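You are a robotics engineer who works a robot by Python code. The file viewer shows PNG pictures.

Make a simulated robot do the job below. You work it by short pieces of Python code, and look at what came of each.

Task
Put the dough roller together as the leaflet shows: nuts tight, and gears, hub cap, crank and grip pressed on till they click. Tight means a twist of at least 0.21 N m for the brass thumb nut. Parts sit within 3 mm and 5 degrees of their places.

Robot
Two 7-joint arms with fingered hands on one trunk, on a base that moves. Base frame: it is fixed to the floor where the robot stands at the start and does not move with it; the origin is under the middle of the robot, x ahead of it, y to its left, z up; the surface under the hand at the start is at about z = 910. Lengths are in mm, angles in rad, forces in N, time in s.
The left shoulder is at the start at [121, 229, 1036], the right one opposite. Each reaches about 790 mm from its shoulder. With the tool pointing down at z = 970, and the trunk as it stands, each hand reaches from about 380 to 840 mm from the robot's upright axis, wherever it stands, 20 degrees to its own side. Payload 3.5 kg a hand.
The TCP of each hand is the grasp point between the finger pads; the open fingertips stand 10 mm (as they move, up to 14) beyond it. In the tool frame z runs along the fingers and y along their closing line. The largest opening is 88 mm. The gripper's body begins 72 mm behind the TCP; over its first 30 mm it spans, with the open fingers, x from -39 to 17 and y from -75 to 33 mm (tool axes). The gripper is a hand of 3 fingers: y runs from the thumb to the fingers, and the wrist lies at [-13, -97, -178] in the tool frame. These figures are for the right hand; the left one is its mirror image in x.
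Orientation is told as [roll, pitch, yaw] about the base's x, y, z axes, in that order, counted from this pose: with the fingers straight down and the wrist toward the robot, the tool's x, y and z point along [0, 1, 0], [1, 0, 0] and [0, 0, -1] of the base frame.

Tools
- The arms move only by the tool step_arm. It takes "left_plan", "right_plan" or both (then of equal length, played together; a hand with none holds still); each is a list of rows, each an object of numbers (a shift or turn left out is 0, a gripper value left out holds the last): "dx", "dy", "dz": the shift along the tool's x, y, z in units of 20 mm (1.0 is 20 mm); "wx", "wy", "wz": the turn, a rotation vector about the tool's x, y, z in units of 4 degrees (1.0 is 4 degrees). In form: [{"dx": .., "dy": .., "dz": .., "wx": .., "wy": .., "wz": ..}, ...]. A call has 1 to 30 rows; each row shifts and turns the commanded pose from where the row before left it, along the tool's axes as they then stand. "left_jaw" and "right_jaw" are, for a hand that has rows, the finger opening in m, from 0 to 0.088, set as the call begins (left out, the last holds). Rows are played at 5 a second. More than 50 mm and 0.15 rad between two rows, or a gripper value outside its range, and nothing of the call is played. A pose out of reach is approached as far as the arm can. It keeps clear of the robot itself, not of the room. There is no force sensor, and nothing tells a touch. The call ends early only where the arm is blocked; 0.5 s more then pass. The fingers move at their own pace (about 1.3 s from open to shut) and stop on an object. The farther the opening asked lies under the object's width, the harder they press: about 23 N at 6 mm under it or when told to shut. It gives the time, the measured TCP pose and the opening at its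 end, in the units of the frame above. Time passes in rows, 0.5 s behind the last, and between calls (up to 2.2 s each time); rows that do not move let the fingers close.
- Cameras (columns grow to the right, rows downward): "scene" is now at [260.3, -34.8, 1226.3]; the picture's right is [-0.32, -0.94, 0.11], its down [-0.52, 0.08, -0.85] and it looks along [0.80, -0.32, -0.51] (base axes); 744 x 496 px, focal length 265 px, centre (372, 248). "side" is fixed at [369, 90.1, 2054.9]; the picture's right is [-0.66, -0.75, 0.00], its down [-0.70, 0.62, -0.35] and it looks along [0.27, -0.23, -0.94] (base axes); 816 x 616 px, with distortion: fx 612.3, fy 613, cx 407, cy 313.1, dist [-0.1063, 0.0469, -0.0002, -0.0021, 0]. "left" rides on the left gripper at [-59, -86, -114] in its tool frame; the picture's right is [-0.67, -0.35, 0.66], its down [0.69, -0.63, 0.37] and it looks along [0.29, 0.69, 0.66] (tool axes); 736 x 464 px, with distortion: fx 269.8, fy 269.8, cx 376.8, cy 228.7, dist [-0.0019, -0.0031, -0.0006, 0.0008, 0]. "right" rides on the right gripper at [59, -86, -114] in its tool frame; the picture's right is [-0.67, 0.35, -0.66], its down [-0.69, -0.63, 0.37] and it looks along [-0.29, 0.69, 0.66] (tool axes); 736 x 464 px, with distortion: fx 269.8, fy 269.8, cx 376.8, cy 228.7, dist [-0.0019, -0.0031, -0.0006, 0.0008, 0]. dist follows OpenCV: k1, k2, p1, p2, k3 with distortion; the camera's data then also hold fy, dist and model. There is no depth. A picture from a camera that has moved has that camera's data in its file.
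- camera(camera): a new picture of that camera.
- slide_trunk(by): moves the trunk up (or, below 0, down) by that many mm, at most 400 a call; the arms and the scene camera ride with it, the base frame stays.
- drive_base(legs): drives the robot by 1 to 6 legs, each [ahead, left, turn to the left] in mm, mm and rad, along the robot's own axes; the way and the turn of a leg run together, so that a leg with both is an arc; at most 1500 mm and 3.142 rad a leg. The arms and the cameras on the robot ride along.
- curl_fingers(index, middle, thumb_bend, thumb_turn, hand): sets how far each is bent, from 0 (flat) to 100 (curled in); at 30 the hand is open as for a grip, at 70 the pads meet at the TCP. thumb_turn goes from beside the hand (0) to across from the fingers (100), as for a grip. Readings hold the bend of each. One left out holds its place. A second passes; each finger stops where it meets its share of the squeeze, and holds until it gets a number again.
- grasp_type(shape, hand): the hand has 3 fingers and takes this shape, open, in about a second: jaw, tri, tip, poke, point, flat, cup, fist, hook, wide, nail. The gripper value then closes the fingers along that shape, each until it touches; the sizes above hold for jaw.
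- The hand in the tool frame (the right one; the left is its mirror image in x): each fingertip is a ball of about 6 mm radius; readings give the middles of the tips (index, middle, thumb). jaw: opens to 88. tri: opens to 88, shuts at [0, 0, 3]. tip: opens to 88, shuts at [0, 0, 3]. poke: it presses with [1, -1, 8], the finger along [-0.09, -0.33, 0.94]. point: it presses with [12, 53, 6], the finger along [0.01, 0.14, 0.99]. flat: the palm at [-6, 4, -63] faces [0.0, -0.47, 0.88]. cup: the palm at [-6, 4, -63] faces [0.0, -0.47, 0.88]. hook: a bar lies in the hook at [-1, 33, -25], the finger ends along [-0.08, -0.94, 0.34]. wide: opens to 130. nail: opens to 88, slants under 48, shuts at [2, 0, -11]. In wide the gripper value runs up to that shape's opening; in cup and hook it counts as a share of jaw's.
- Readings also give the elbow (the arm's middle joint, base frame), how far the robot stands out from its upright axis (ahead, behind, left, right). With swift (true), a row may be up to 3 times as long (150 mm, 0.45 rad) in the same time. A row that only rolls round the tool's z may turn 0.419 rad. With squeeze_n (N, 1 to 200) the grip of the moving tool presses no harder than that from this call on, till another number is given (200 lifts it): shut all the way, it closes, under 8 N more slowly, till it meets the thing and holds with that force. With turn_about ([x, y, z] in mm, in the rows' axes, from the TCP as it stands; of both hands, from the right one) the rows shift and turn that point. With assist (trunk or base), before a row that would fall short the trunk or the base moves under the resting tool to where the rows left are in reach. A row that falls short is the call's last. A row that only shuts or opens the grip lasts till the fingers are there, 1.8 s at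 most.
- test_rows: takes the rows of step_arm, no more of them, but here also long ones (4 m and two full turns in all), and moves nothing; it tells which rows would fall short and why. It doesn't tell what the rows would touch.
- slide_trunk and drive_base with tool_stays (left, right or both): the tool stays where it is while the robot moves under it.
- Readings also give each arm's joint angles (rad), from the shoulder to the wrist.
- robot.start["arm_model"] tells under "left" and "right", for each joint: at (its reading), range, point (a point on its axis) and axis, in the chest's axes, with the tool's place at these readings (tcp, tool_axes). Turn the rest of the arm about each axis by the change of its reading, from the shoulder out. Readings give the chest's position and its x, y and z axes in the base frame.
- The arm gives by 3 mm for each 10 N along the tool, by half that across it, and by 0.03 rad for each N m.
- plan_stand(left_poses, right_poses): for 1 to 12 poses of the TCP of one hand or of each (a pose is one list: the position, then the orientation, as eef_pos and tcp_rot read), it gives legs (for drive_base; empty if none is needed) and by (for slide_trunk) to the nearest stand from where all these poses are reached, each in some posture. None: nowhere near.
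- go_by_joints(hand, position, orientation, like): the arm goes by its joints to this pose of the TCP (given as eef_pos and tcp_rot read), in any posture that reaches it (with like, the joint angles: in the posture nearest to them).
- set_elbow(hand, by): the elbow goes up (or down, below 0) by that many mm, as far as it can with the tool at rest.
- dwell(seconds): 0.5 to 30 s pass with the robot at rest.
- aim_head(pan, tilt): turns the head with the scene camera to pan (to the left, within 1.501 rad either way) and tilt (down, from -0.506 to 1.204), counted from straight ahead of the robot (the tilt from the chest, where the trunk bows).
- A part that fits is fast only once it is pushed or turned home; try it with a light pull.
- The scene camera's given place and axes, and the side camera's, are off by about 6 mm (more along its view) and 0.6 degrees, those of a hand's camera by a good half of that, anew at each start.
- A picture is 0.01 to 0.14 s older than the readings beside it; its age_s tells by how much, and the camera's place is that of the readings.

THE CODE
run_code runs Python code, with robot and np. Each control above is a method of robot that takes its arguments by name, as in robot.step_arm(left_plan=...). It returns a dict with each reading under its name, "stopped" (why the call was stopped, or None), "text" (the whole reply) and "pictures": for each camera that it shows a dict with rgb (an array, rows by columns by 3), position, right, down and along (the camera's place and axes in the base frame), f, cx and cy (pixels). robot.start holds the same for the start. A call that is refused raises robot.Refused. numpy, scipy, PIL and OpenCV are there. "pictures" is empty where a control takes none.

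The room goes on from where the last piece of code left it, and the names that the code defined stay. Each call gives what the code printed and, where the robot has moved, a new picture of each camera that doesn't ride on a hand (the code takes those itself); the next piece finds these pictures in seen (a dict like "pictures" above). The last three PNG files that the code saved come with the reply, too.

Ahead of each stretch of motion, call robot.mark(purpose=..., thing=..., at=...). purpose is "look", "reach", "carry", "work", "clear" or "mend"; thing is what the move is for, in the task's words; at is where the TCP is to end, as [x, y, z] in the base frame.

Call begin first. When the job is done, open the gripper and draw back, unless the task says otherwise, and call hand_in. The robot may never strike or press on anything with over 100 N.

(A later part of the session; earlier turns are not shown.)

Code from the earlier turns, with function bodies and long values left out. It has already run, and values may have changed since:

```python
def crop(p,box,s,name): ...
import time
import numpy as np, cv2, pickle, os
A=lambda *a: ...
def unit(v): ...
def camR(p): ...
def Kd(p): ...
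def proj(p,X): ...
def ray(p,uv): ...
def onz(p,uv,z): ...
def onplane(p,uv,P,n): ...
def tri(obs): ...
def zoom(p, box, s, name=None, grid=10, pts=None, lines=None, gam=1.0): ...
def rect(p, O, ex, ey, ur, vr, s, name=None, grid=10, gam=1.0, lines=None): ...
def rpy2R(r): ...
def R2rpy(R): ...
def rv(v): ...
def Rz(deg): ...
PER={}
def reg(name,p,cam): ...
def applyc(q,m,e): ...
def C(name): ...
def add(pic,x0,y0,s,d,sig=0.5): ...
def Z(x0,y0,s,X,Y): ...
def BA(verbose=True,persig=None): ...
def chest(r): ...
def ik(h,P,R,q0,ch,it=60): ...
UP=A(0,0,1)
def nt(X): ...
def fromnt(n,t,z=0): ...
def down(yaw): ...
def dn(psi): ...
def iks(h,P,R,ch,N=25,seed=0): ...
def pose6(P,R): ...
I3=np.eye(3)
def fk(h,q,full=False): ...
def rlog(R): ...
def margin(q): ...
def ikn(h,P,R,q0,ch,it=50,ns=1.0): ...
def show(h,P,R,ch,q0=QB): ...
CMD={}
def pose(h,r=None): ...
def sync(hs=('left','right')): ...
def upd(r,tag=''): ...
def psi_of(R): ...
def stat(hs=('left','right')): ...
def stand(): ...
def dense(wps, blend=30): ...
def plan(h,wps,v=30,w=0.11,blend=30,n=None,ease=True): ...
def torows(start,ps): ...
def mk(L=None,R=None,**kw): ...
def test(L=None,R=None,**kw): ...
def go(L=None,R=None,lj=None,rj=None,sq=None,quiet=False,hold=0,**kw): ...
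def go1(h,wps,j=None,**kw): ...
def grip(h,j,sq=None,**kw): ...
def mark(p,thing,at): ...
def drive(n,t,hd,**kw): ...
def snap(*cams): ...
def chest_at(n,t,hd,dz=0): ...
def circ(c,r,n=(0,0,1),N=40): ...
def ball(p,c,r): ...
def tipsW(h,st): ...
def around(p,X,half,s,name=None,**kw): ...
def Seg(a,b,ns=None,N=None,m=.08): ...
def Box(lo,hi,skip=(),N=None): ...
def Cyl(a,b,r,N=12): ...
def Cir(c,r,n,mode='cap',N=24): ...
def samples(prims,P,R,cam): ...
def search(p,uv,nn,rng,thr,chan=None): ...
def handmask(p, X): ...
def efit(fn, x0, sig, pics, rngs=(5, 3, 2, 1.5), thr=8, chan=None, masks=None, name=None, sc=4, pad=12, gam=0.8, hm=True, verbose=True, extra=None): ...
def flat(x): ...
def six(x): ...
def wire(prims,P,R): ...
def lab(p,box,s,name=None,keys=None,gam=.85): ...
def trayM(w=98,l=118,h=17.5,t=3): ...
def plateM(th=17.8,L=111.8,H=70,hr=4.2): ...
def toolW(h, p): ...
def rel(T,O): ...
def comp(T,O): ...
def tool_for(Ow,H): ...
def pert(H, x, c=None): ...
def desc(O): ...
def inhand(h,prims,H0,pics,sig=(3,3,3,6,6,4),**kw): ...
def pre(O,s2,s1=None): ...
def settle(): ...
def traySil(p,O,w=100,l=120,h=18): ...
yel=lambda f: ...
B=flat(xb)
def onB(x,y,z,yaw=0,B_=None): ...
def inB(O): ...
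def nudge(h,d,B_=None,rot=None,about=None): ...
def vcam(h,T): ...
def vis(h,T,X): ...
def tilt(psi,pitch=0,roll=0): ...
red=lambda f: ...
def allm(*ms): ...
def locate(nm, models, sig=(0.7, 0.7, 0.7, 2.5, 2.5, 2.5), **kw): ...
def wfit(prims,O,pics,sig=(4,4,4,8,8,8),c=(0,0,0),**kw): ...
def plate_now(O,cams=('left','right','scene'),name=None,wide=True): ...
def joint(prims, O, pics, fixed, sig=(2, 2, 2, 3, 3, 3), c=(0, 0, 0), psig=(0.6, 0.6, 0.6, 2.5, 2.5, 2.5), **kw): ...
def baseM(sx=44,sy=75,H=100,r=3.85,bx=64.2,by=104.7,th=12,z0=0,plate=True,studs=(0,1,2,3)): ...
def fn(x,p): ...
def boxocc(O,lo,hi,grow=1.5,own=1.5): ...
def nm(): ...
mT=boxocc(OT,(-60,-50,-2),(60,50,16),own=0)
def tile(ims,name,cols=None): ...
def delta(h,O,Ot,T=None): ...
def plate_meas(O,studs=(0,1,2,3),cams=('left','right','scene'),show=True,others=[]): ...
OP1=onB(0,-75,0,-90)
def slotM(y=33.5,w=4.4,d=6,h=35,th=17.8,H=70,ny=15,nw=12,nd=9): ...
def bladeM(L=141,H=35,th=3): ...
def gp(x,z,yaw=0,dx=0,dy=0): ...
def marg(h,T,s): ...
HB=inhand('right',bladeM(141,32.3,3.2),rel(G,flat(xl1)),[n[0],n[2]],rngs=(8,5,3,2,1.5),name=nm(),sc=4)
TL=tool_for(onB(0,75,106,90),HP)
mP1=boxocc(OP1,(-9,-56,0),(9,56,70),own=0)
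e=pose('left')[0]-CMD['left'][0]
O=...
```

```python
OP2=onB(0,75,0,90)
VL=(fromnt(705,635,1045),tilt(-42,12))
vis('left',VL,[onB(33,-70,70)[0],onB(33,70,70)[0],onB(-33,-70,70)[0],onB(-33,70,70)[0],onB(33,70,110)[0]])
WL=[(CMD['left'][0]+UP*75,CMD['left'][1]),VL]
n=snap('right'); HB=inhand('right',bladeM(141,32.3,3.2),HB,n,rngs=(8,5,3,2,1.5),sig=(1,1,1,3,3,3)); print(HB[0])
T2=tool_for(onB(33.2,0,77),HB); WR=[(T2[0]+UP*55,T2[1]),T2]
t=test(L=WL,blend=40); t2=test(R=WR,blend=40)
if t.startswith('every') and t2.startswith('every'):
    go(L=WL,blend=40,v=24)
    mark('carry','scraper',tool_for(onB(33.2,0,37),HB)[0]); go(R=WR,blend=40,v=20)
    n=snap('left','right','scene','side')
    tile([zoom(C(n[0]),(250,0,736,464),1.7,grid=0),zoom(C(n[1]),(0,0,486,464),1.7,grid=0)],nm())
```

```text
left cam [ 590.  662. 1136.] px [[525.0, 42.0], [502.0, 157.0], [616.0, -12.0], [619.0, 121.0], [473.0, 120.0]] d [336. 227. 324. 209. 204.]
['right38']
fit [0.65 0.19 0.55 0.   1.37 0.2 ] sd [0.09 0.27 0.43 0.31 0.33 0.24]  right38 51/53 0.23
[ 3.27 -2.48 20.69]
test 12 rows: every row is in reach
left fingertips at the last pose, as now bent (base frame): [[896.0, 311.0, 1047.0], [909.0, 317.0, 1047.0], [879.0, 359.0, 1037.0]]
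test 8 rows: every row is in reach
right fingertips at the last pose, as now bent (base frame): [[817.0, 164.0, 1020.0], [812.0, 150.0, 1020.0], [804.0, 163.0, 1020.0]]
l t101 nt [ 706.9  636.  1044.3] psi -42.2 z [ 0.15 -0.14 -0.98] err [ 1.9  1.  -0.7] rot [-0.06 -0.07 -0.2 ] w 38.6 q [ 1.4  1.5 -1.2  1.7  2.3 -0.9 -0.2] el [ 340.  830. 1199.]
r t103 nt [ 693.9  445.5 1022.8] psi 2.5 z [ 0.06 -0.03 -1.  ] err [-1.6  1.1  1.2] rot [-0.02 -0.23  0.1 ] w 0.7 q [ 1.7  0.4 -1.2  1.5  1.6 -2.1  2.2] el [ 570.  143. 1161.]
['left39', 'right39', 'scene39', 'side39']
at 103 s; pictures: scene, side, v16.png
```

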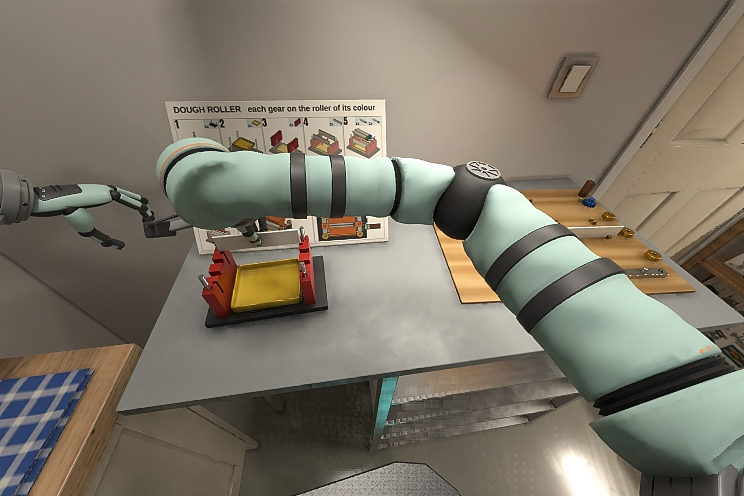

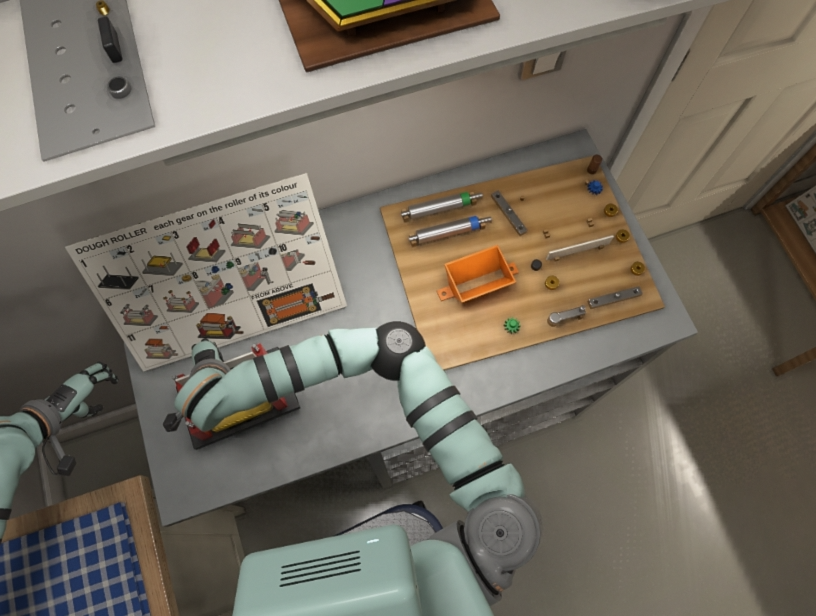

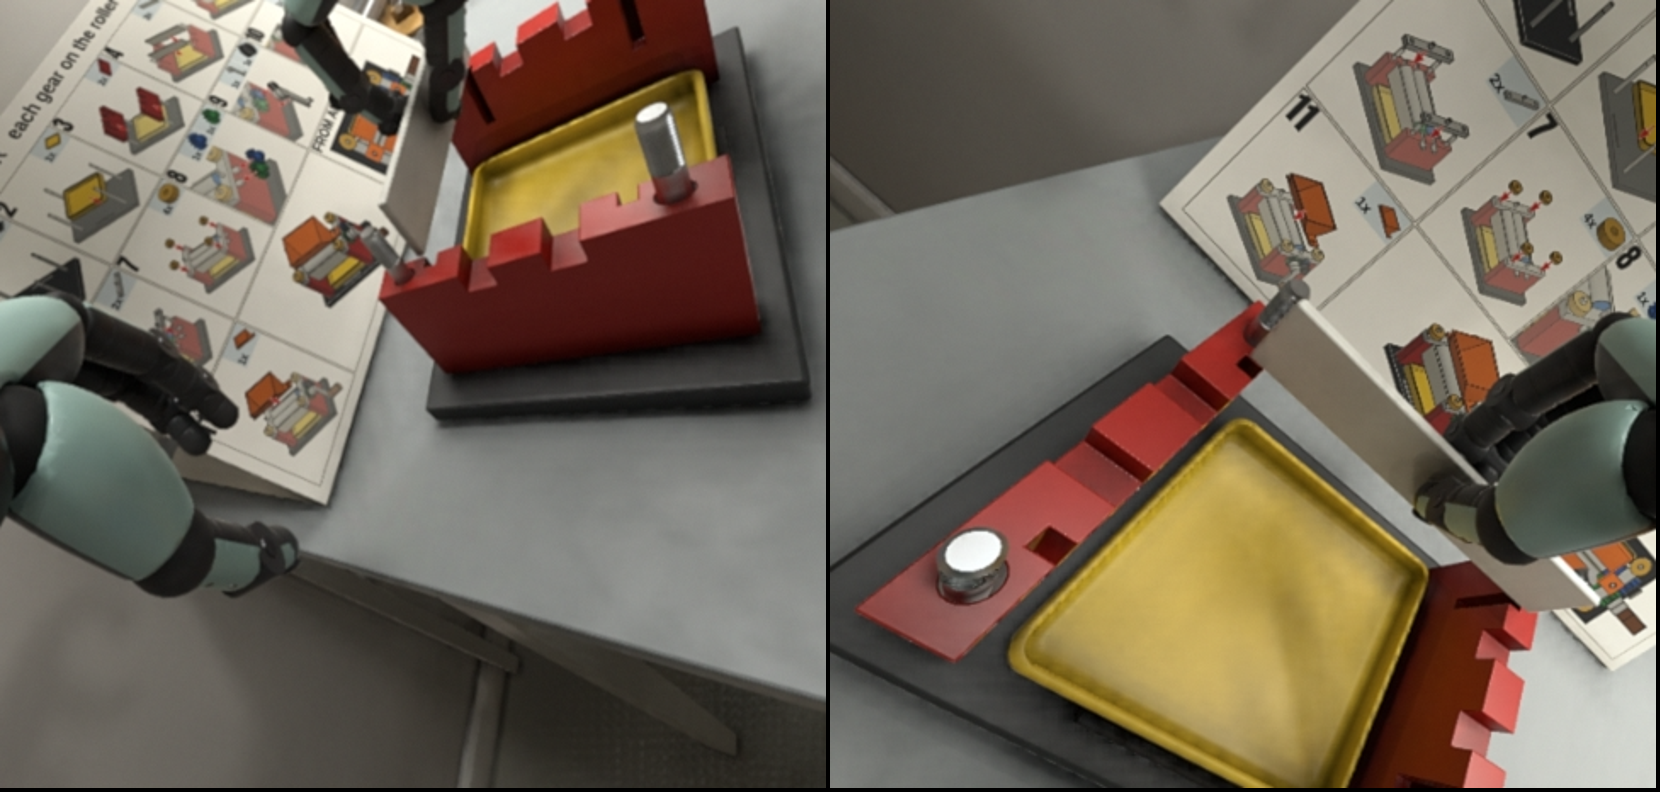

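```python
lib20=r'''
def plateFull(th=17.8,L=111.8,H=70,y=33.2,w=5,d=7,h=33,ny=14.5,nw=11.2,nd=10,slots=True,tops=True):
    o=Box((-th/2,-L/2,0),(th/2,L/2,H),skip=[(1,0,1),(1,1,1)],N=12)
    if not tops: return o
    for sx in(-1,1):
        for a,b in((-L/2,-37),(-30,-21),(-8,8),(21,30),(37,L/2)): o.append(Seg((sx*th/2,a,H),(sx*th/2,b,H),[(sx,0,0),(0,0,1)],N=4,m=.15))
    for s in(-1,1):
        for e in(-1,1):
            if slots: o+=[Seg((-th/2,s*y+e*w/2,H-h+2),(-th/2,s*y+e*w/2,H-2),[(-1,0,0)],N=8),Seg((-th/2,s*y+e*w/2,H),(-th/2+d,s*y+e*w/2,H),[(0,0,1)],N=3,m=.25)]
            o+=[Seg((-th/2,s*ny+e*nw/2,H),(th/2,s*ny+e*nw/2,H),[(0,0,1)],N=5,m=.15)]
    return o
def mbox(O,lo,hi,own=1.5): return boxocc(O,lo,hi,own=own)
def mplate(O): return boxocc(O,(-9,-56,0),(9,56,70))
def frame(p=None,z0=72): return [(plateFull(),*OP1),(plateFull(),*OP2),(baseM(plate=False,z0=z0),*B)]
def mframe(): return allm(mplate(OP1),mplate(OP2),mT)
'''
open('lib20.py','w').write(lib20); exec(lib20)
def mplate(O):
    m=boxocc(O,(-9,-56,0),(9,56,70))
    return m
N_=['left39','right39','scene39']; OBl=comp(pose('right'),HB); mB=lambda O:boxocc(O,(-1.6,-70.5,0),(1.6,70.5,32.3),own=1.0)
def fn(x,p):
    i=(N_+['left37','right37']).index(p['name']); e=x[8+6*i:][:6]; dR=rv(-e[3:]/1000); cp=p['position']
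    O1=comp(B,(A(x[0],-75+x[1],0),Rz(-90+x[2])@rv([0,np.radians(x[3]),0]))); O2=comp(B,(A(x[4],75+x[5],0),Rz(90+x[6])@rv([0,np.radians(x[7]),0])))
    return [(pr,cp+dR@(P-cp-e[:3]),dR@R) for pr,P,R in [(plateFull(),*O1),(plateFull(),*O2),(baseM(plate=False,z0=72),*B)]]
t0=time.time()
x=efit(fn,np.zeros(8+18),[.7,.7,.7,.7]*2+[.6,.6,.6,2.5,2.5,2.5]*3,N_,masks=allm(mframe(),mB(OBl)),rngs=(4,2.5,1.5),thr=5,name=nm(),sc=4.6); print(time.time()-t0)
for i,k in enumerate(N_): PER[k]=PER[k]+x[8+6*i:][:6]
OP1=comp(B,(A(x[0],-75+x[1],0),Rz(-90+x[2])@rv([0,np.radians(x[3]),0]))); OP2=comp(B,(A(x[4],75+x[5],0),Rz(90+x[6])@rv([0,np.radians(x[7]),0])))
OBl=wfit(bladeM(141,32.3,3.2),OBl,N_,sig=(3,3,3,3,3,3),rngs=(5,3,2,1.5),name=nm(),sc=3); print(inB(OBl))
```

```text
fit [ 0.21  0.35  0.18  0.19  0.19 -0.75  0.24  0.17 -0.7   0.77 -0.94 -0.74  1.35 -0.67  0.92  0.2  -0.23  2.17 -0.92 -3.5  -0.05  0.02  0.13 -1.33  0.72 -0.12] sd [0.14 0.21 0.13 0.18 0.06 0.17 0.08 0.14 0.2  0.16 0.22 0.93 1.08 0.95 0.23 0.17 0.17 1.26 1.63 0.84 0.45 0.49 0.46 1.15 1.04 1.03]  left39 229/346 0.27 right39 158/284 0.25 scene39 345/397 0.25
37.57562446594238
fit [-0.01 -0.   -0.95 -0.38  0.38 -1.89] sd [0.09 0.08 0.14 0.15 0.22 0.06]  left39 53/56 0.31 right39 50/54 0.24 scene39 67/77 0.36
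inB [31.72  1.18 77.28] rx,ry,yaw [-0.42  0.14 -1.79]
at 103 s; pictures: v17.png, v18.png
```

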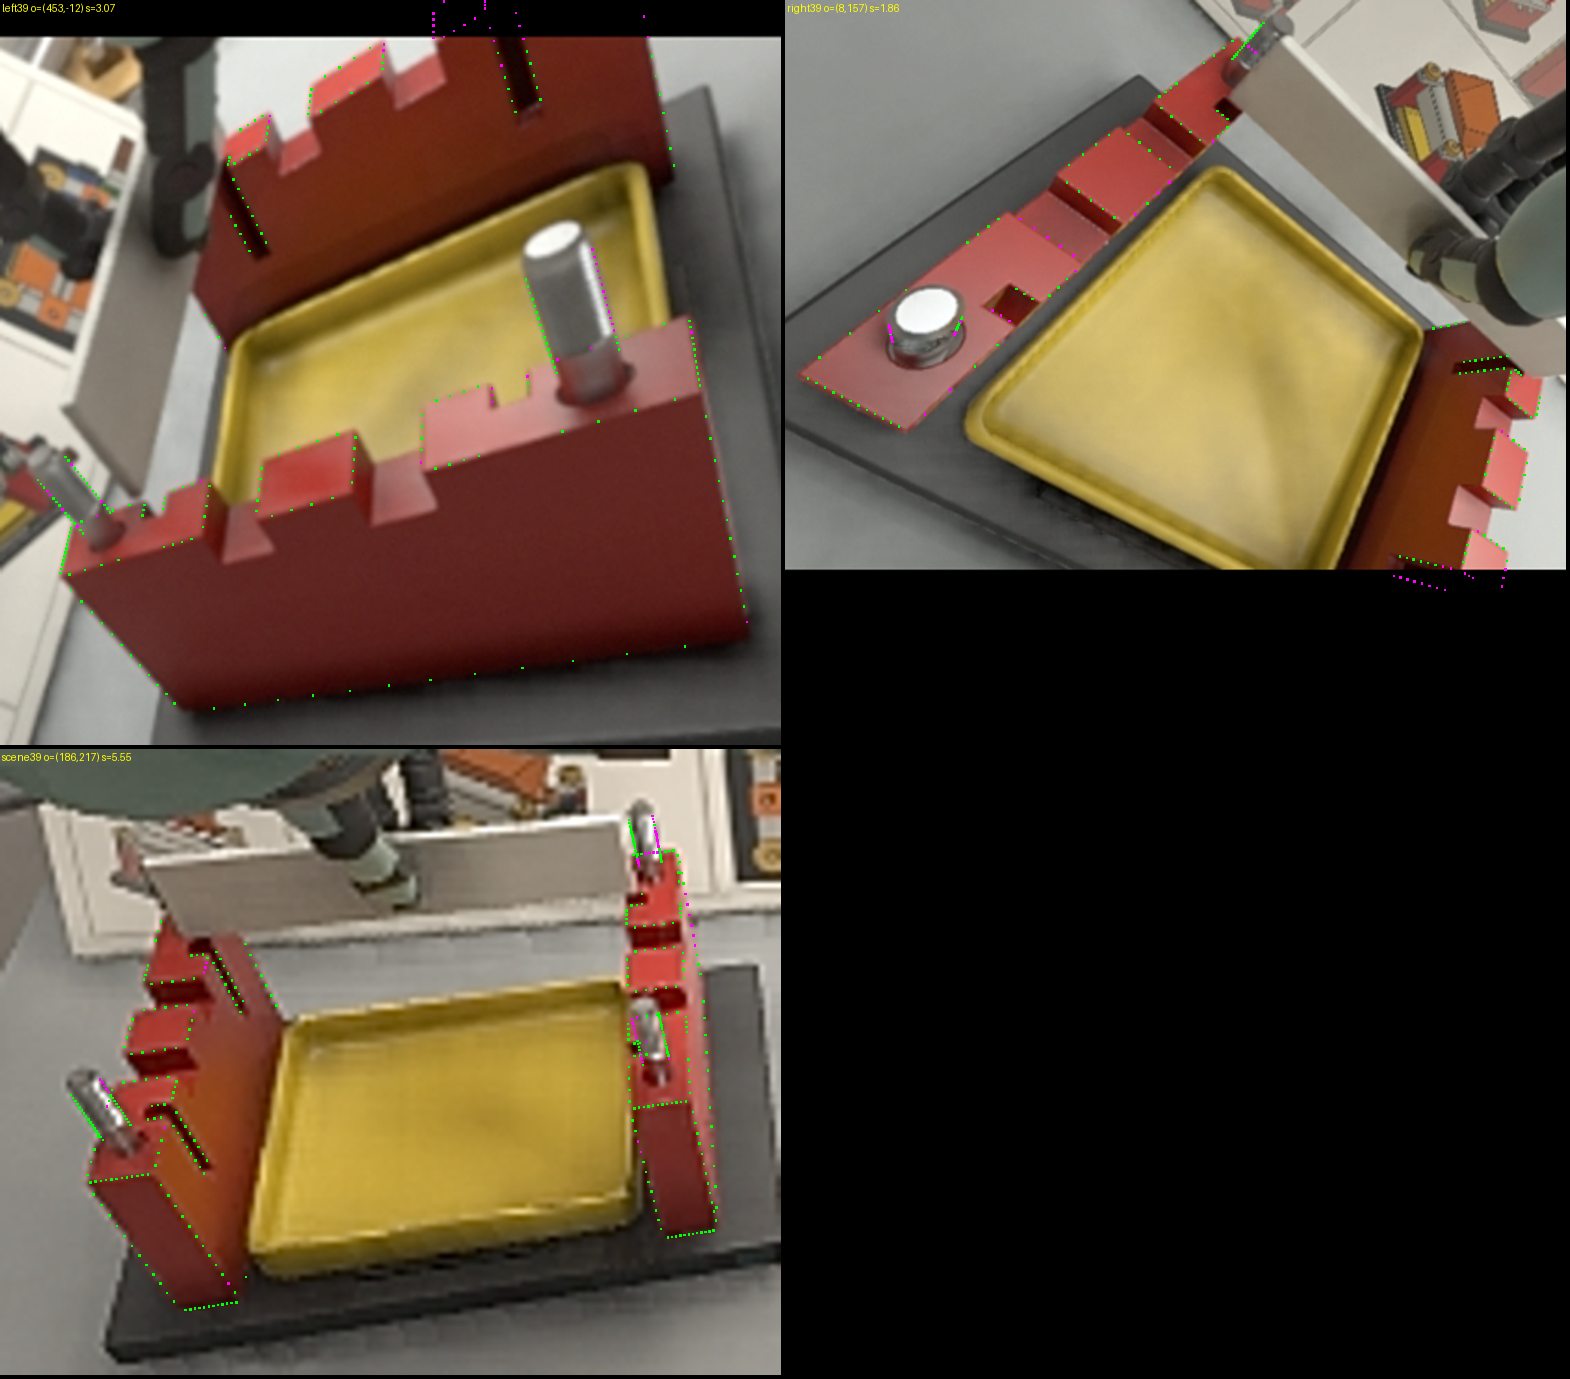

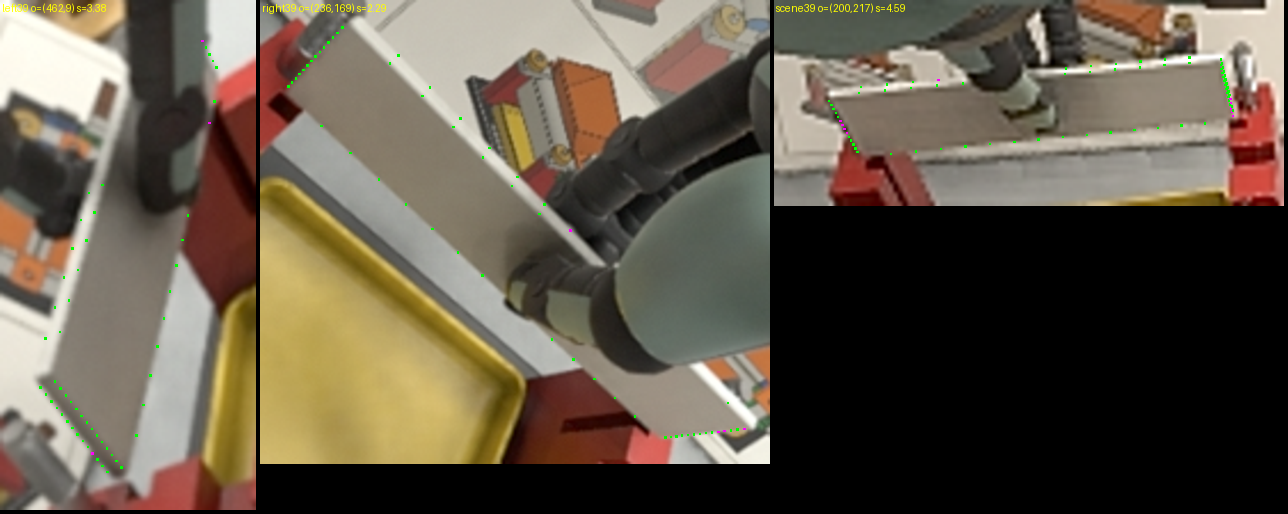

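```python
lib21=r'''
def meas(prims,O,own,cams=('left','right','scene'),show=False,sig=(3,3,3,3,3,3),c=(0,0,0),rngs=(5,3,2,1.5),omask=None,models=None,fmask=None,sc=3,**kw):
    n=snap(*cams)
    for k in n:
        if k.startswith('side'): continue
        locate(k,models or frame,masks=allm(fmask or mframe(),own(O)),rngs=(4,2.5,1.5),verbose=False)
    O=wfit(prims,O,n,sig=sig,c=c,rngs=rngs,masks=omask,name=nm() if show else None,sc=sc,verbose=show,**kw)
    print('  per',[PER[k].round(1).tolist() for k in n]); print('  ',inB(O)); return O,n
def part(O,Ot,g):
    # aim point that applies only share g of the sideways error
    e=B[1].T@(Ot[0]-O[0]); e[:2]*=g; return O[0]+B[1]@e,Ot[1]
'''
open('lib21.py','w').write(lib21); exec(lib21)
mS=allm(boxocc(OP1,(-9,-56,0),(9,56,70),grow=.5,own=0),boxocc(OP2,(-9,-56,0),(9,56,70),grow=.5,own=0))
def ends(O,Ot): return A([rel(Ot,(O[0]+O[1]@A(0,s*70,0),I3))[0]-A(0,s*70,0) for s in(1,-1)])
O=OBl
for z,g in ((72.5,.85),(71.8,.6),(71.5,.6)):
    Ot=onB(33.4,-.2,z); go(R=[delta('right',O,part(O,Ot,g))],v=2.5,w=.02)
    O,n=meas(bladeM(141,32.3,3.2),Ot,mB); e=ends(O,Ot); print(e.round(2).tolist())
    if np.abs(e[:,0]).max()<.8 and abs(e[0,1])<1.6: break
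else: raise SystemExit
go(R=[delta('right',O,part(O,onB(33.4,-.2,70.6),.5)),delta('right',O,part(O,onB(33.4,-.2,65),.5))],v=2,w=.02,blend=0)
O,n=meas(bladeM(141,32.3,3.2),onB(33.4,-.2,65),mB,show=True,omask=mS); print(ends(O,onB(33.4,-.2,65)))
```

```text
r t104 nt [ 696.1  443.7 1017.7] psi 4.1 z [ 0.06 -0.02 -1.  ] err [-0.9  0.5  0.9] rot [-0.15 -0.15 -0.13] w 0.7 q [ 1.7  0.4 -1.1  1.5  1.5 -2.1  2.1] el [ 572.  141. 1155.]
['left40', 'right40', 'scene40']
  per [[-0.9, 0.7, -0.9, -1.0, 0.8, -0.6], [0.6, 0.7, 0.2, -0.3, -1.4, -4.4], [-0.2, -0.1, 0.2, -1.1, 0.7, -0.5]]
   inB [33.88 -0.37 72.16] rx,ry,yaw [-0.2   0.11  0.66]
[[-0.32, -0.17, -0.59], [1.29, -0.16, -0.09]]
r t105 nt [ 694.9  443.1 1016.8] psi 3.5 z [ 0.06 -0.01 -1.  ] err [-1.7 -0.   0.4] rot [ 0.21  0.05 -0.02] w 0.7 q [ 1.7  0.4 -1.1  1.5  1.5 -2.1  2.2] el [ 570.  137. 1158.]
['left41', 'right41', 'scene41']
  per [[-0.8, 0.8, -1.0, -0.9, 1.1, -0.6], [0.2, 1.0, 0.6, -0.1, -1.0, -2.1], [-0.2, 0.0, 0.2, -1.3, 0.5, -0.4]]
   inB [33.95 -1.25 71.68] rx,ry,yaw [0.15 0.24 0.19]
[[0.32, -1.05, 0.05], [0.78, -1.05, -0.3]]
r t106 nt [ 695.8  443.3 1009.6] psi 3.1 z [ 0.06 -0.02 -1.  ] err [-0.4 -0.5 -0.1] rot [ 0.08 -0.12 -0.24] w 0.7 q [ 1.7  0.4 -1.1  1.5  1.5 -2.1  2.2] el [ 570.  141. 1151.]
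['left42', 'right42', 'scene42']
fit [-0.33 -0.14 -0.15 -0.09  0.9  -0.36] sd [0.1  0.09 0.15 0.17 0.23 0.06]  left42 41/46 0.27 right42 48/50 0.24 scene42 49/65 0.32
  per [[-1.0, 0.6, -1.2, -1.4, -0.8, -2.0], [0.4, 0.6, -1.9, -1.8, -0.7, -5.0], [-0.2, -0.2, 0.2, -0.8, 0.7, -0.2]]
   inB [33.07 -0.34 64.85] rx,ry,yaw [-0.09  0.9  -0.36]
[[ 0.11 -0.14 -0.26]
 [-0.76 -0.14 -0.05]]
at 107 s; pictures: scene, side, v19.png
```

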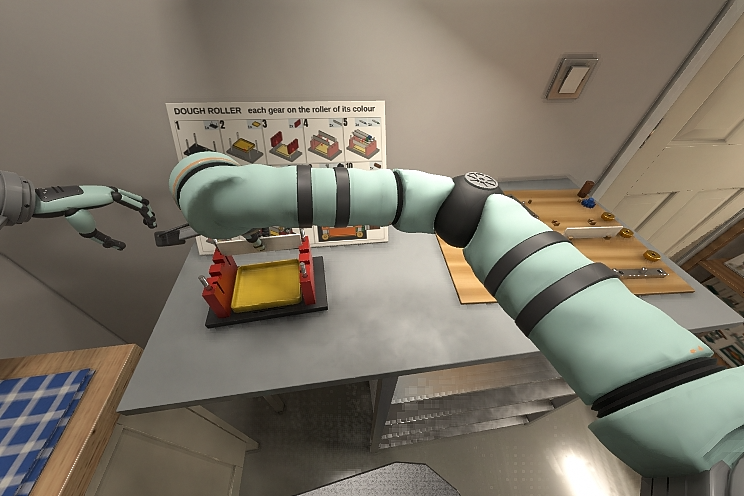

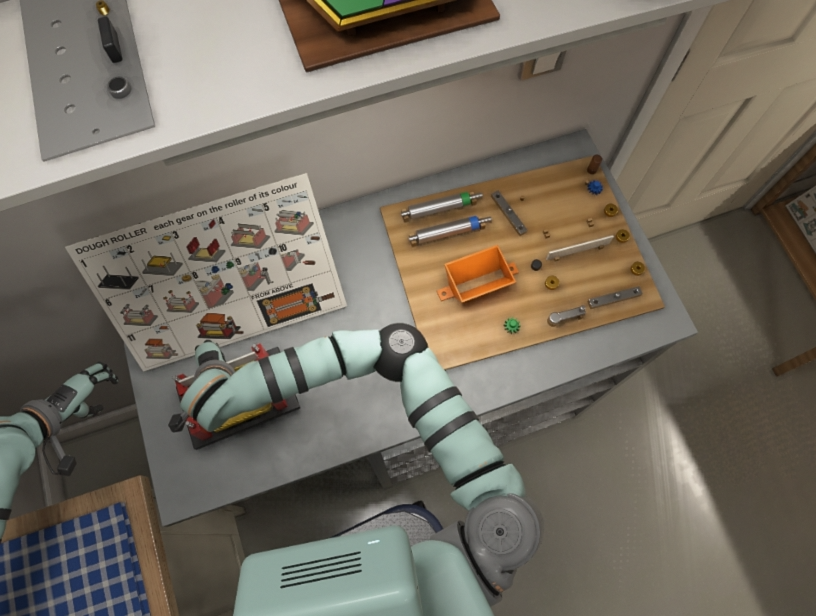

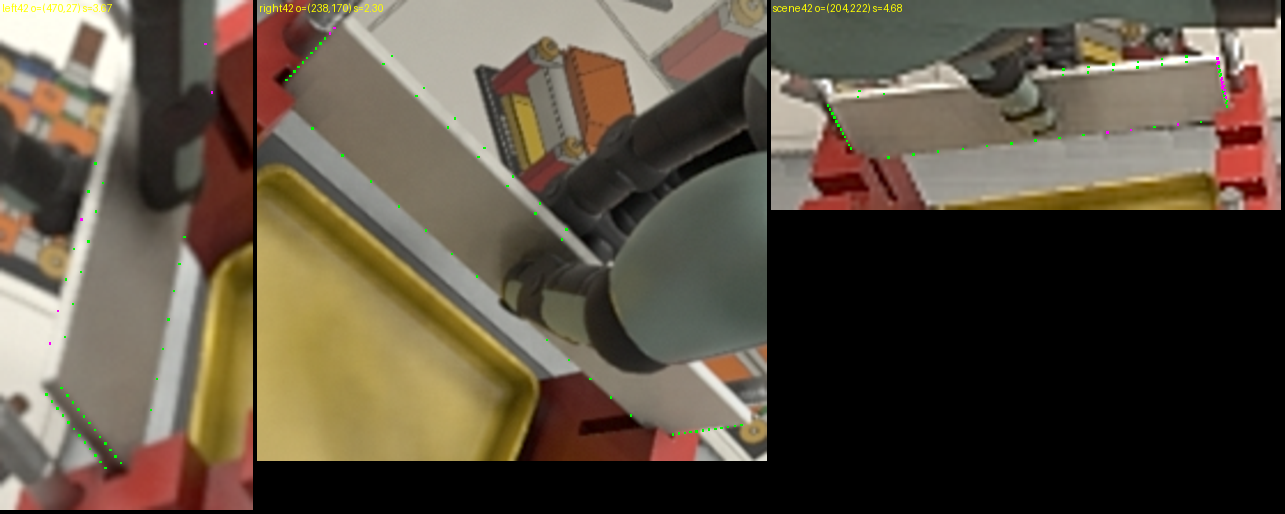

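```python
go(R=[nudge('right',(.2,0,-28))],v=6)
O,n=meas(bladeM(141,32.3,3.2),onB(33.4,-.2,37),mB,omask=mS); OB1=O
if rel(B,O)[0][2]<39:
    mark('clear','scraper',CMD['right'][0]+UP*80); grip('right',24)
def rollM(r=12,a=64,rs=4.5,l1=17,l2=33,band=13):
    # axis along y; coloured end at -y
    return [Cyl((0,-a+1,0),(0,a-1,0),r,N=24),Cyl((0,a+2,0),(0,a+l1-1,0),rs,N=4),Cyl((0,-a-l2+1,0),(0,-a-12,0),rs,N=6),
      Cir((0,-a,0),r,(0,-1,0),'cap',20),Cir((0,a,0),r,(0,1,0),'cap',20),Cir((0,-a+band,0),r,(0,1,0),'near',20),Cir((0,-a-l2,0),rs,(0,-1,0),'cap',10),Cir((0,a+l1,0),rs,(0,1,0),'cap',10)]
eb=[tri([(C('side0'),Z(375,180,7,*a)),(C('scene2'),Z(230,185,5.5,*b)),(C('left2'),Z(410,0,4,*c))]) for a,b,c in[((237,414),(361,153),(120,888)),((817,277),(753,180),(499,689)),((183,243),(396,77),(91,795)),((755,107),(764,101),(438,596))]]
for X,e in eb: print(nt(X),e)
xr=[]
for i in(0,2):
    a,b=nt(eb[i][0]),nt(eb[i+1][0]); d=unit(a-b); c=a-d*81
    xr.append(efit(lambda x,p:[(rollM(*x[4:]),*flat(x))],[*c,np.degrees(np.arctan2(-d[0],d[1])),12,64,4.5,17,33,13],[3,3,3,2,1,2,1,2,2,2],['left2','right2','left0','right0','scene2','side0'],name=nm() if i==0 else None,sc=3,rngs=(3,2,1.5),thr=6))
```

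```text
r t108 nt [695.5 444.2 982.7] psi 3.1 z [ 0.06 -0.02 -1.  ] err [-1.   0.5  1. ] rot [ 0.08 -0.12 -0.24] w 0.7 q [ 1.6  0.3 -1.2  1.5  1.4 -2.   2.2] el [ 571.  142. 1137.]
['left43', 'right43', 'scene43']
  per [[-0.8, 0.2, -1.1, -0.1, -0.0, -1.8], [0.7, 0.4, -0.2, 0.8, -3.2, -3.2], [0.0, -0.1, -0.0, -0.6, 0.7, -0.5]]
   inB [34.1  -0.16 36.09] rx,ry,yaw [1.36 0.42 0.95]
r t110 nt [695.4 444.3 982.8] psi 3.1 z [ 0.06 -0.02 -1.  ] err [-1.   0.6  1.1] rot [ 0.08 -0.12 -0.24] w 22.0 q [ 1.6  0.3 -1.2  1.5  1.4 -2.   2.2] el [ 571.  142. 1137.]
[857.99  26.66 932.37] [array([-0.1,  0.1]), array([ 0.2, -0.2]), array([0.1, 0.1])]
[ 842.16 -150.81  934.98] [array([-0.4, -0.3]), array([-0.6, -0.3]), array([0.7, 0.1])]
[917.3   22.29 932.6 ] [array([-0.1,  0. ]), array([ 0.1, -0.2]), array([0.1, 0.1])]
[ 900.6  -154.74  935.53] [array([-0.5,  0.4]), array([-0.7, -0.1]), array([ 0.5, -0.6])]
fit [851.67 -56.76 932.46  -4.01  13.35  64.92   1.98  17.41  28.78  17.2 ] sd [0.15 0.11 0.19 0.09 0.07 0.11 0.12 0.33 0.25 0.22]  left2 98/108 0.23 right2 80/121 0.31 left0 78/123 0.30 right0 75/123 0.34 scene2 93/123 0.36 side0 110/123 0.22
fit [911.61 -60.96 932.36  -4.04  13.18  64.87   1.98  16.52  29.27  17.26] sd [0.18 0.13 0.19 0.1  0.07 0.12 0.15 0.32 0.3  0.25]  left2 93/108 0.29 right2 99/123 0.31 left0 80/123 0.34 right0 102/123 0.30 scene2 90/120 0.40 side0 110/123 0.28
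at 110 s; pictures: scene, side, v20.png
```

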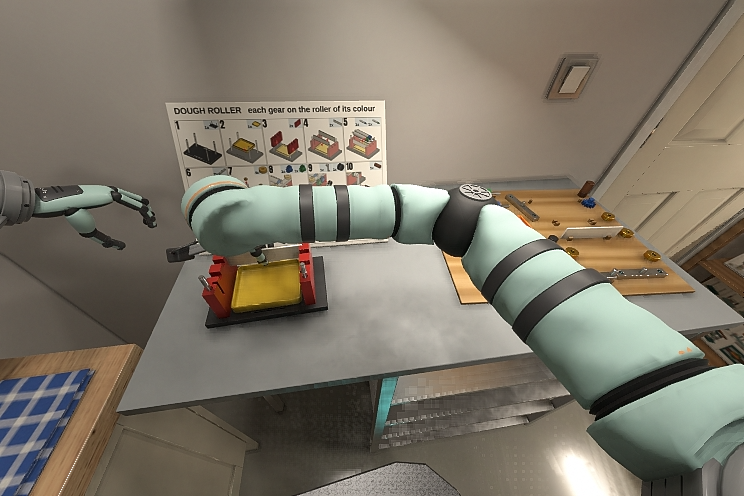

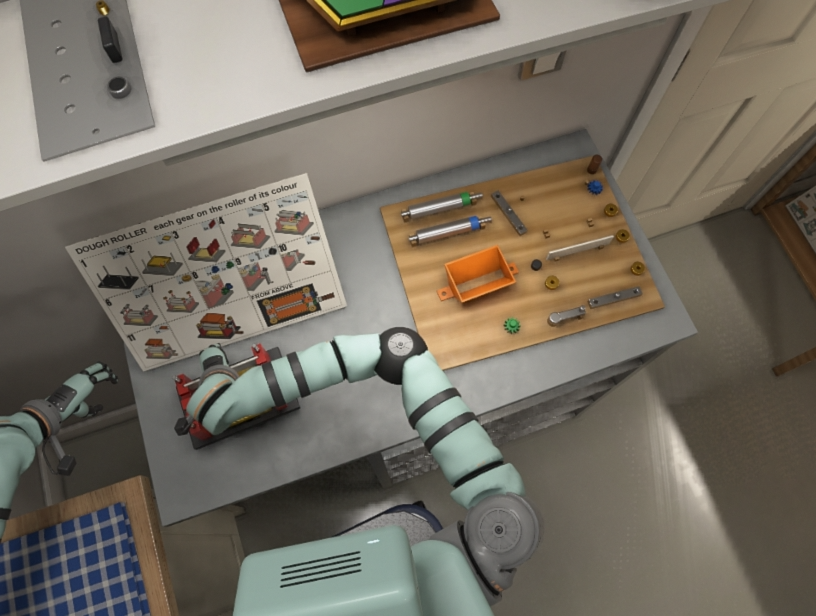

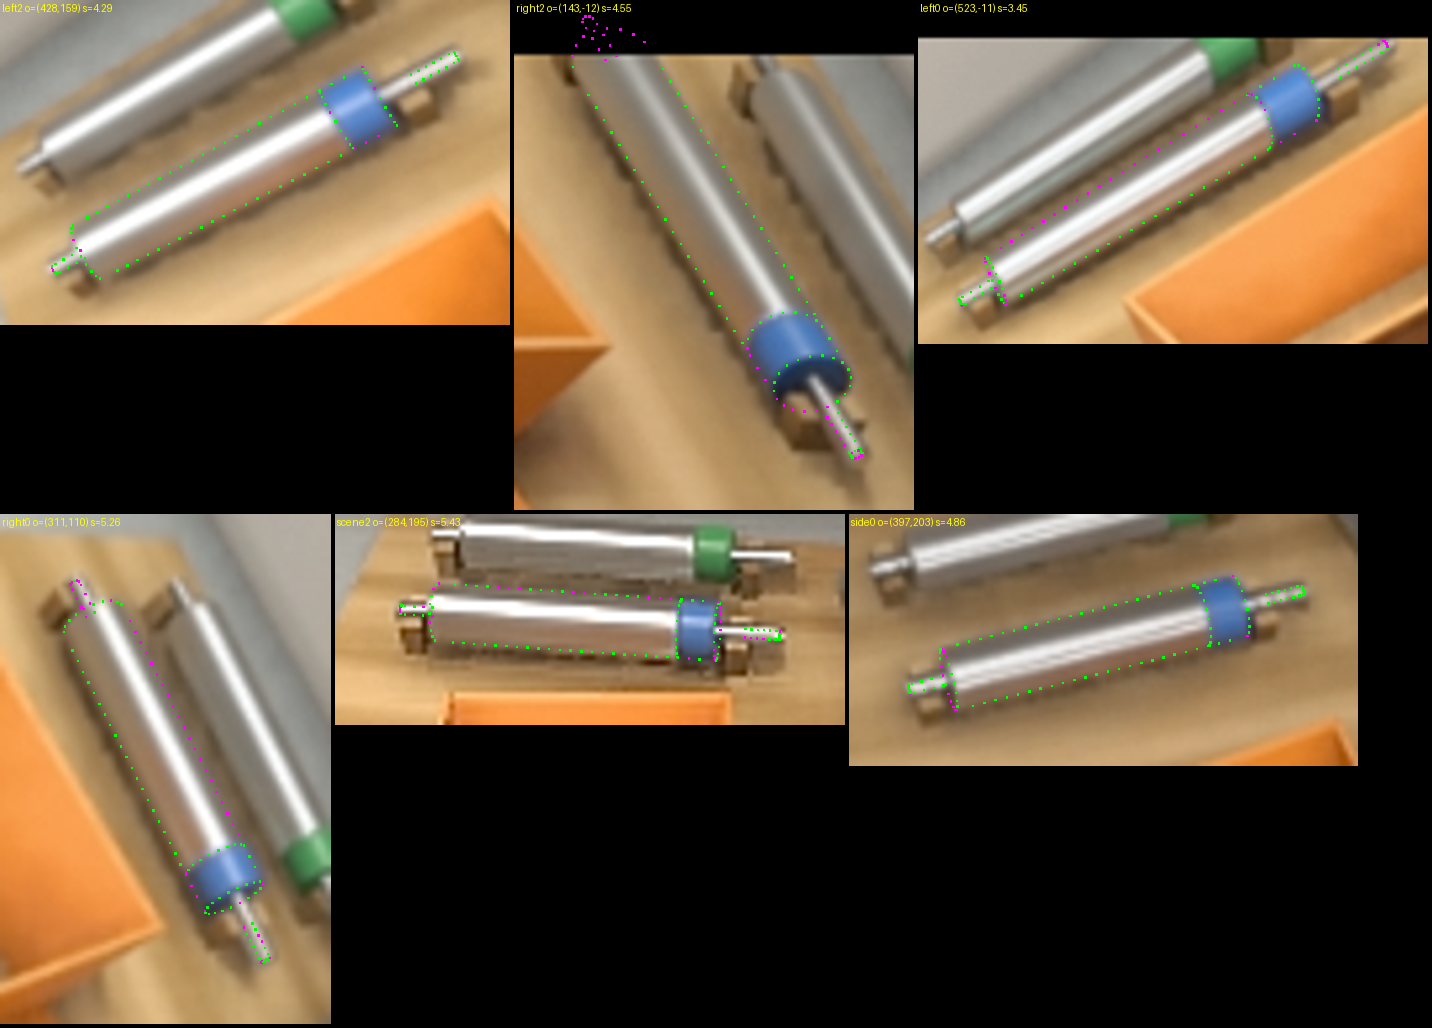

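```python
SP=(175,-150,-8)
R1=pre((fromnt(715,-298,1070),dn(-4)),SP); L1=pre((fromnt(760,-40,1075),dn(-8)),SP); print(nt(R1[0]),nt(L1[0]))
WR=[(CMD['right'][0]+UP*75,CMD['right'][1]),R1]; WL=[(CMD['left'][0]+UP*20,CMD['left'][1]),L1]
t=test(L=WL,R=WR,blend=40)
if t.startswith('every'):
    mark('reach','scraper and blue roller',fromnt(720,-298,941))
    go(L=WL,R=WR,blend=40,v=26,lj=46,rj=26)
    drive(*SP); settle()
    xl2=A(719.6,-297.9,919,-4.0); xb_=A(851.7,-56.8,932.4,-4.0)
    WL=[gp(xb_,85),gp(xb_,50)]; WR=[gp(xl2,90),gp(xl2,60)]
    t=test(L=WL,R=WR,blend=40)
    if t.startswith('every'):
        go(L=WL,R=WR,blend=40,v=20)
        n=snap('left','right','scene')
        x=efit(lambda x,p:[(bladeM(141,32.3,3.2),*flat(x))],xl2,[3,3,1,2],n[1:],rngs=(4,3,2,1.5))
        zoom(C(n[0]),(330,60,660,420),4,nm(),grid=0)
```

```text
[ 733.08  300.1  1070.  ] [ 713.61  561.26 1075.  ]
test 11 rows: every row is in reach
left fingertips at the last pose, as now bent (base frame): [[894.0, 252.0, 1072.0], [898.0, 266.0, 1072.0], [845.0, 271.0, 1072.0]]
right fingertips at the last pose, as now bent (base frame): [[811.0, 14.0, 1067.0], [808.0, 0.0, 1068.0], [773.0, 16.0, 1068.0]]
l t113 nt [ 715.6  564.  1075.4] psi 5.9 z [ 0.  0. -1.] err [1.9 2.7 0.4] rot [ 0.14 -0.22 -0.29] w 45.6 q [ 1.9  1.2 -1.5  1.9  1.7 -1.4  1.5] el [ 408.  766. 1266.]
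r t113 nt [ 732.3  299.6 1070.2] psi 10.2 z [-0. -0. -1.] err [-0.8 -0.5  0.2] rot [-0.08  0.1   0.01] w 23.7 q [ 1.6  0.8 -0.9  1.8  1.7 -2.   1.8] el [ 563.    9. 1160.]
stand [ 170.18 -137.7    -8.91]
test 7 rows: every row is in reach
left fingertips at the last pose, as now bent (base frame): [[797.0, -381.0, 979.0], [803.0, -368.0, 979.0], [745.0, -351.0, 979.0]]
right fingertips at the last pose, as now bent (base frame): [[580.0, -544.0, 975.0], [574.0, -557.0, 976.0], [543.0, -532.0, 976.0]]
l t119 nt [852.1 -56.8 981.8] psi -4.1 z [ 0. -0. -1.] err [ 0.4 -0.  -0.6] rot [-0.01 -0.17 -0.1 ] w 45.6 q [ 1.7  1.  -1.5  1.4  1.5 -1.2  1.4] el [ 560.  179. 1206.]
r t119 nt [ 719.  -298.4  979. ] psi -4.2 z [-0. -0. -1.] err [-0.6 -0.5  0. ] rot [-0.16  0.24 -0.15] w 23.7 q [ 1.4  0.7 -1.   1.8  1.4 -1.8  1.7] el [ 464. -541. 1101.]
['left44', 'right44', 'scene44']
fit [ 718.72 -297.99  920.28   -3.81] sd [0.16 0.08 0.37 0.14]  right44 50/54 0.22 scene44 63/64 0.30
at 119 s; pictures: scene, side, v21.png
```

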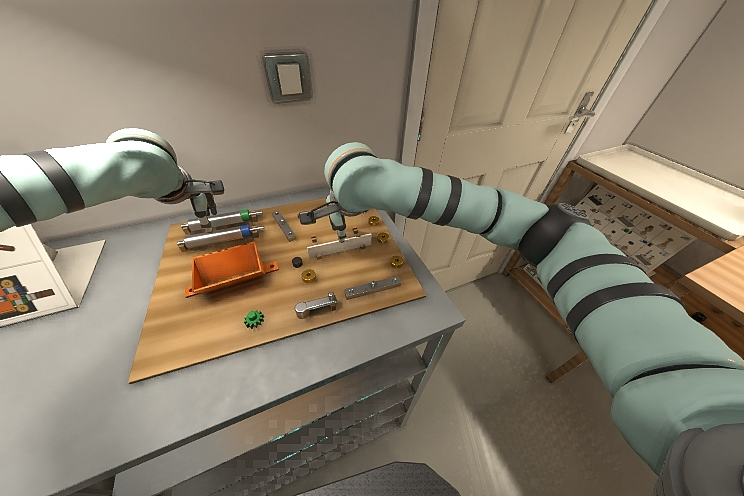

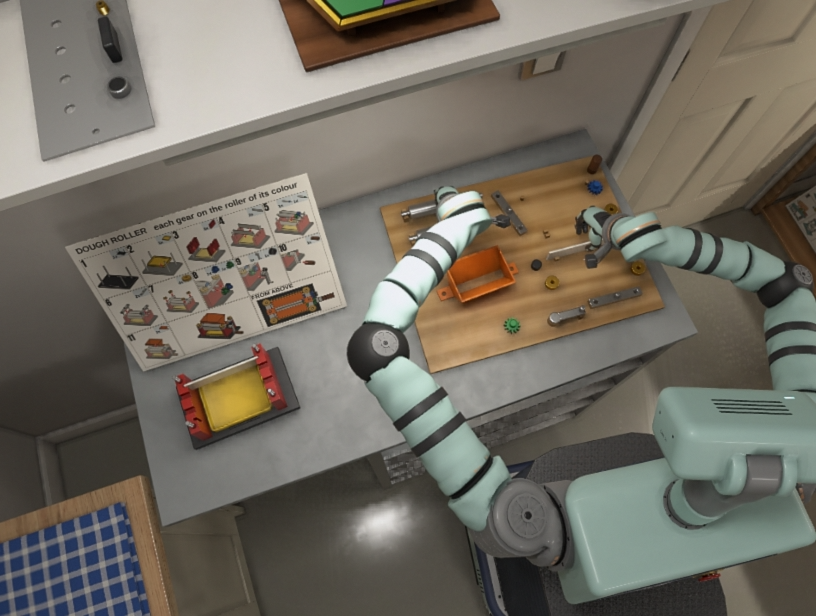

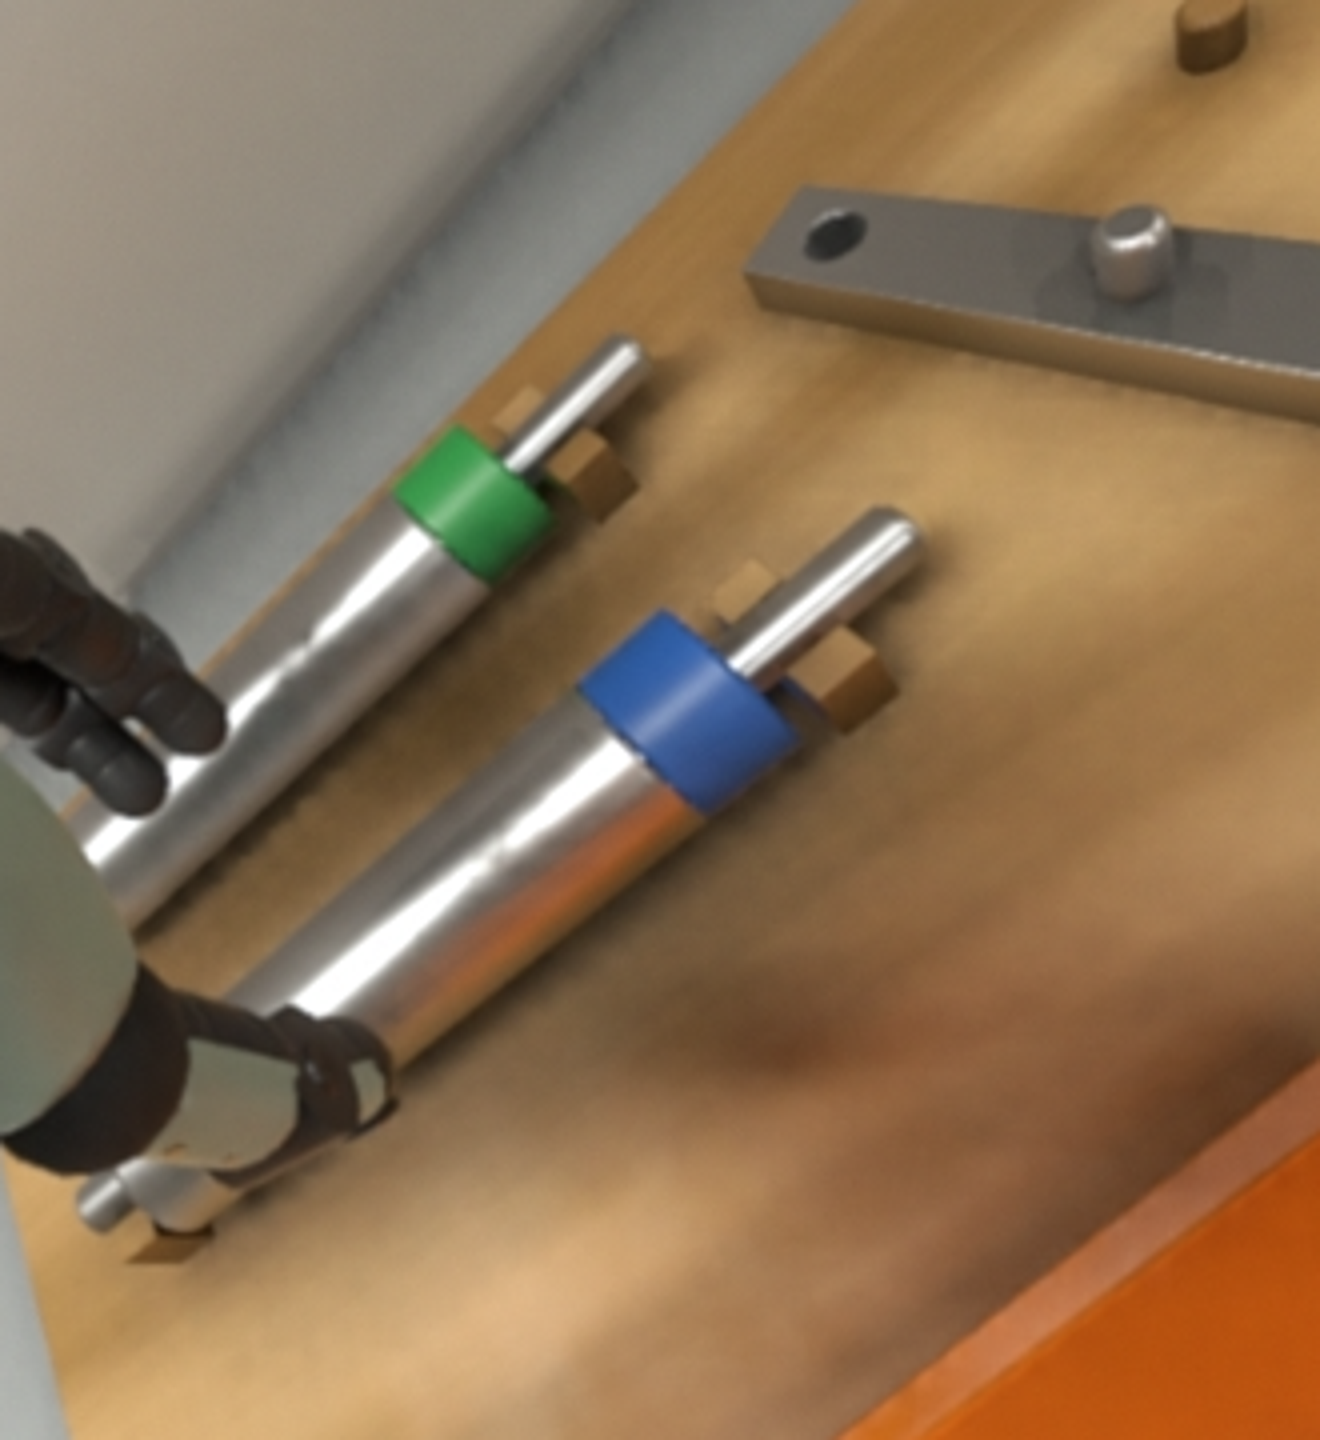

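```python
lib22=r'''
def rollM(r=13,a=64.5,rs=4.4,l1=17,l2=30,band=16.5,rb=13.4):
    return [Cyl((0,-a+band+2,0),(0,a-1,0),r,N=24),Cyl((0,-a+1,0),(0,-a+band-1,0),rb,N=6),Cyl((0,a+3,0),(0,a+l1-1,0),rs,N=4),Cyl((0,-a-l2+2,0),(0,-a-15,0),rs,N=6),
      Cir((0,-a,0),rb,(0,-1,0),'cap',28),Cir((0,a,0),r,(0,1,0),'cap',28),Cir((0,-a+band,0),rb,(0,1,0),'near',28),Cir((0,-a-l2,0),rs-.5,(0,-1,0),'cap',12),Cir((0,a+l1,0),rs-.5,(0,1,0),'cap',12)]
'''
open('lib22.py','w').write(lib22); exec(lib22)
def fn(x,p): return [(rollM(*x[4:11]),*flat(x)),(rollM(*x[4:11]),*flat(A(x[11],x[12],x[2],x[3])))]
x=efit(fn,[*xb_,13,64.5,4.4,17,30,16.5,13.4,911.6,-61],[2,2,1,1,.5,1,.2,1,1,1,.5,2,2],['left44','scene44','right3'],name=nm(),sc=4.5,rngs=(2.5,2,1.3),thr=5)
```

```text
fit [851.76 -55.91 932.67  -4.05  13.13  64.69   3.7   18.23  29.62  17.41  12.51 911.22 -60.18] sd [0.1  0.13 0.14 0.07 0.07 0.13 0.09 0.37 0.15 0.13 0.08 0.15 0.14]  left44 116/183 0.35 scene44 224/284 0.35 right3 142/232 0.36
at 119 s; pictures: v22.png
```

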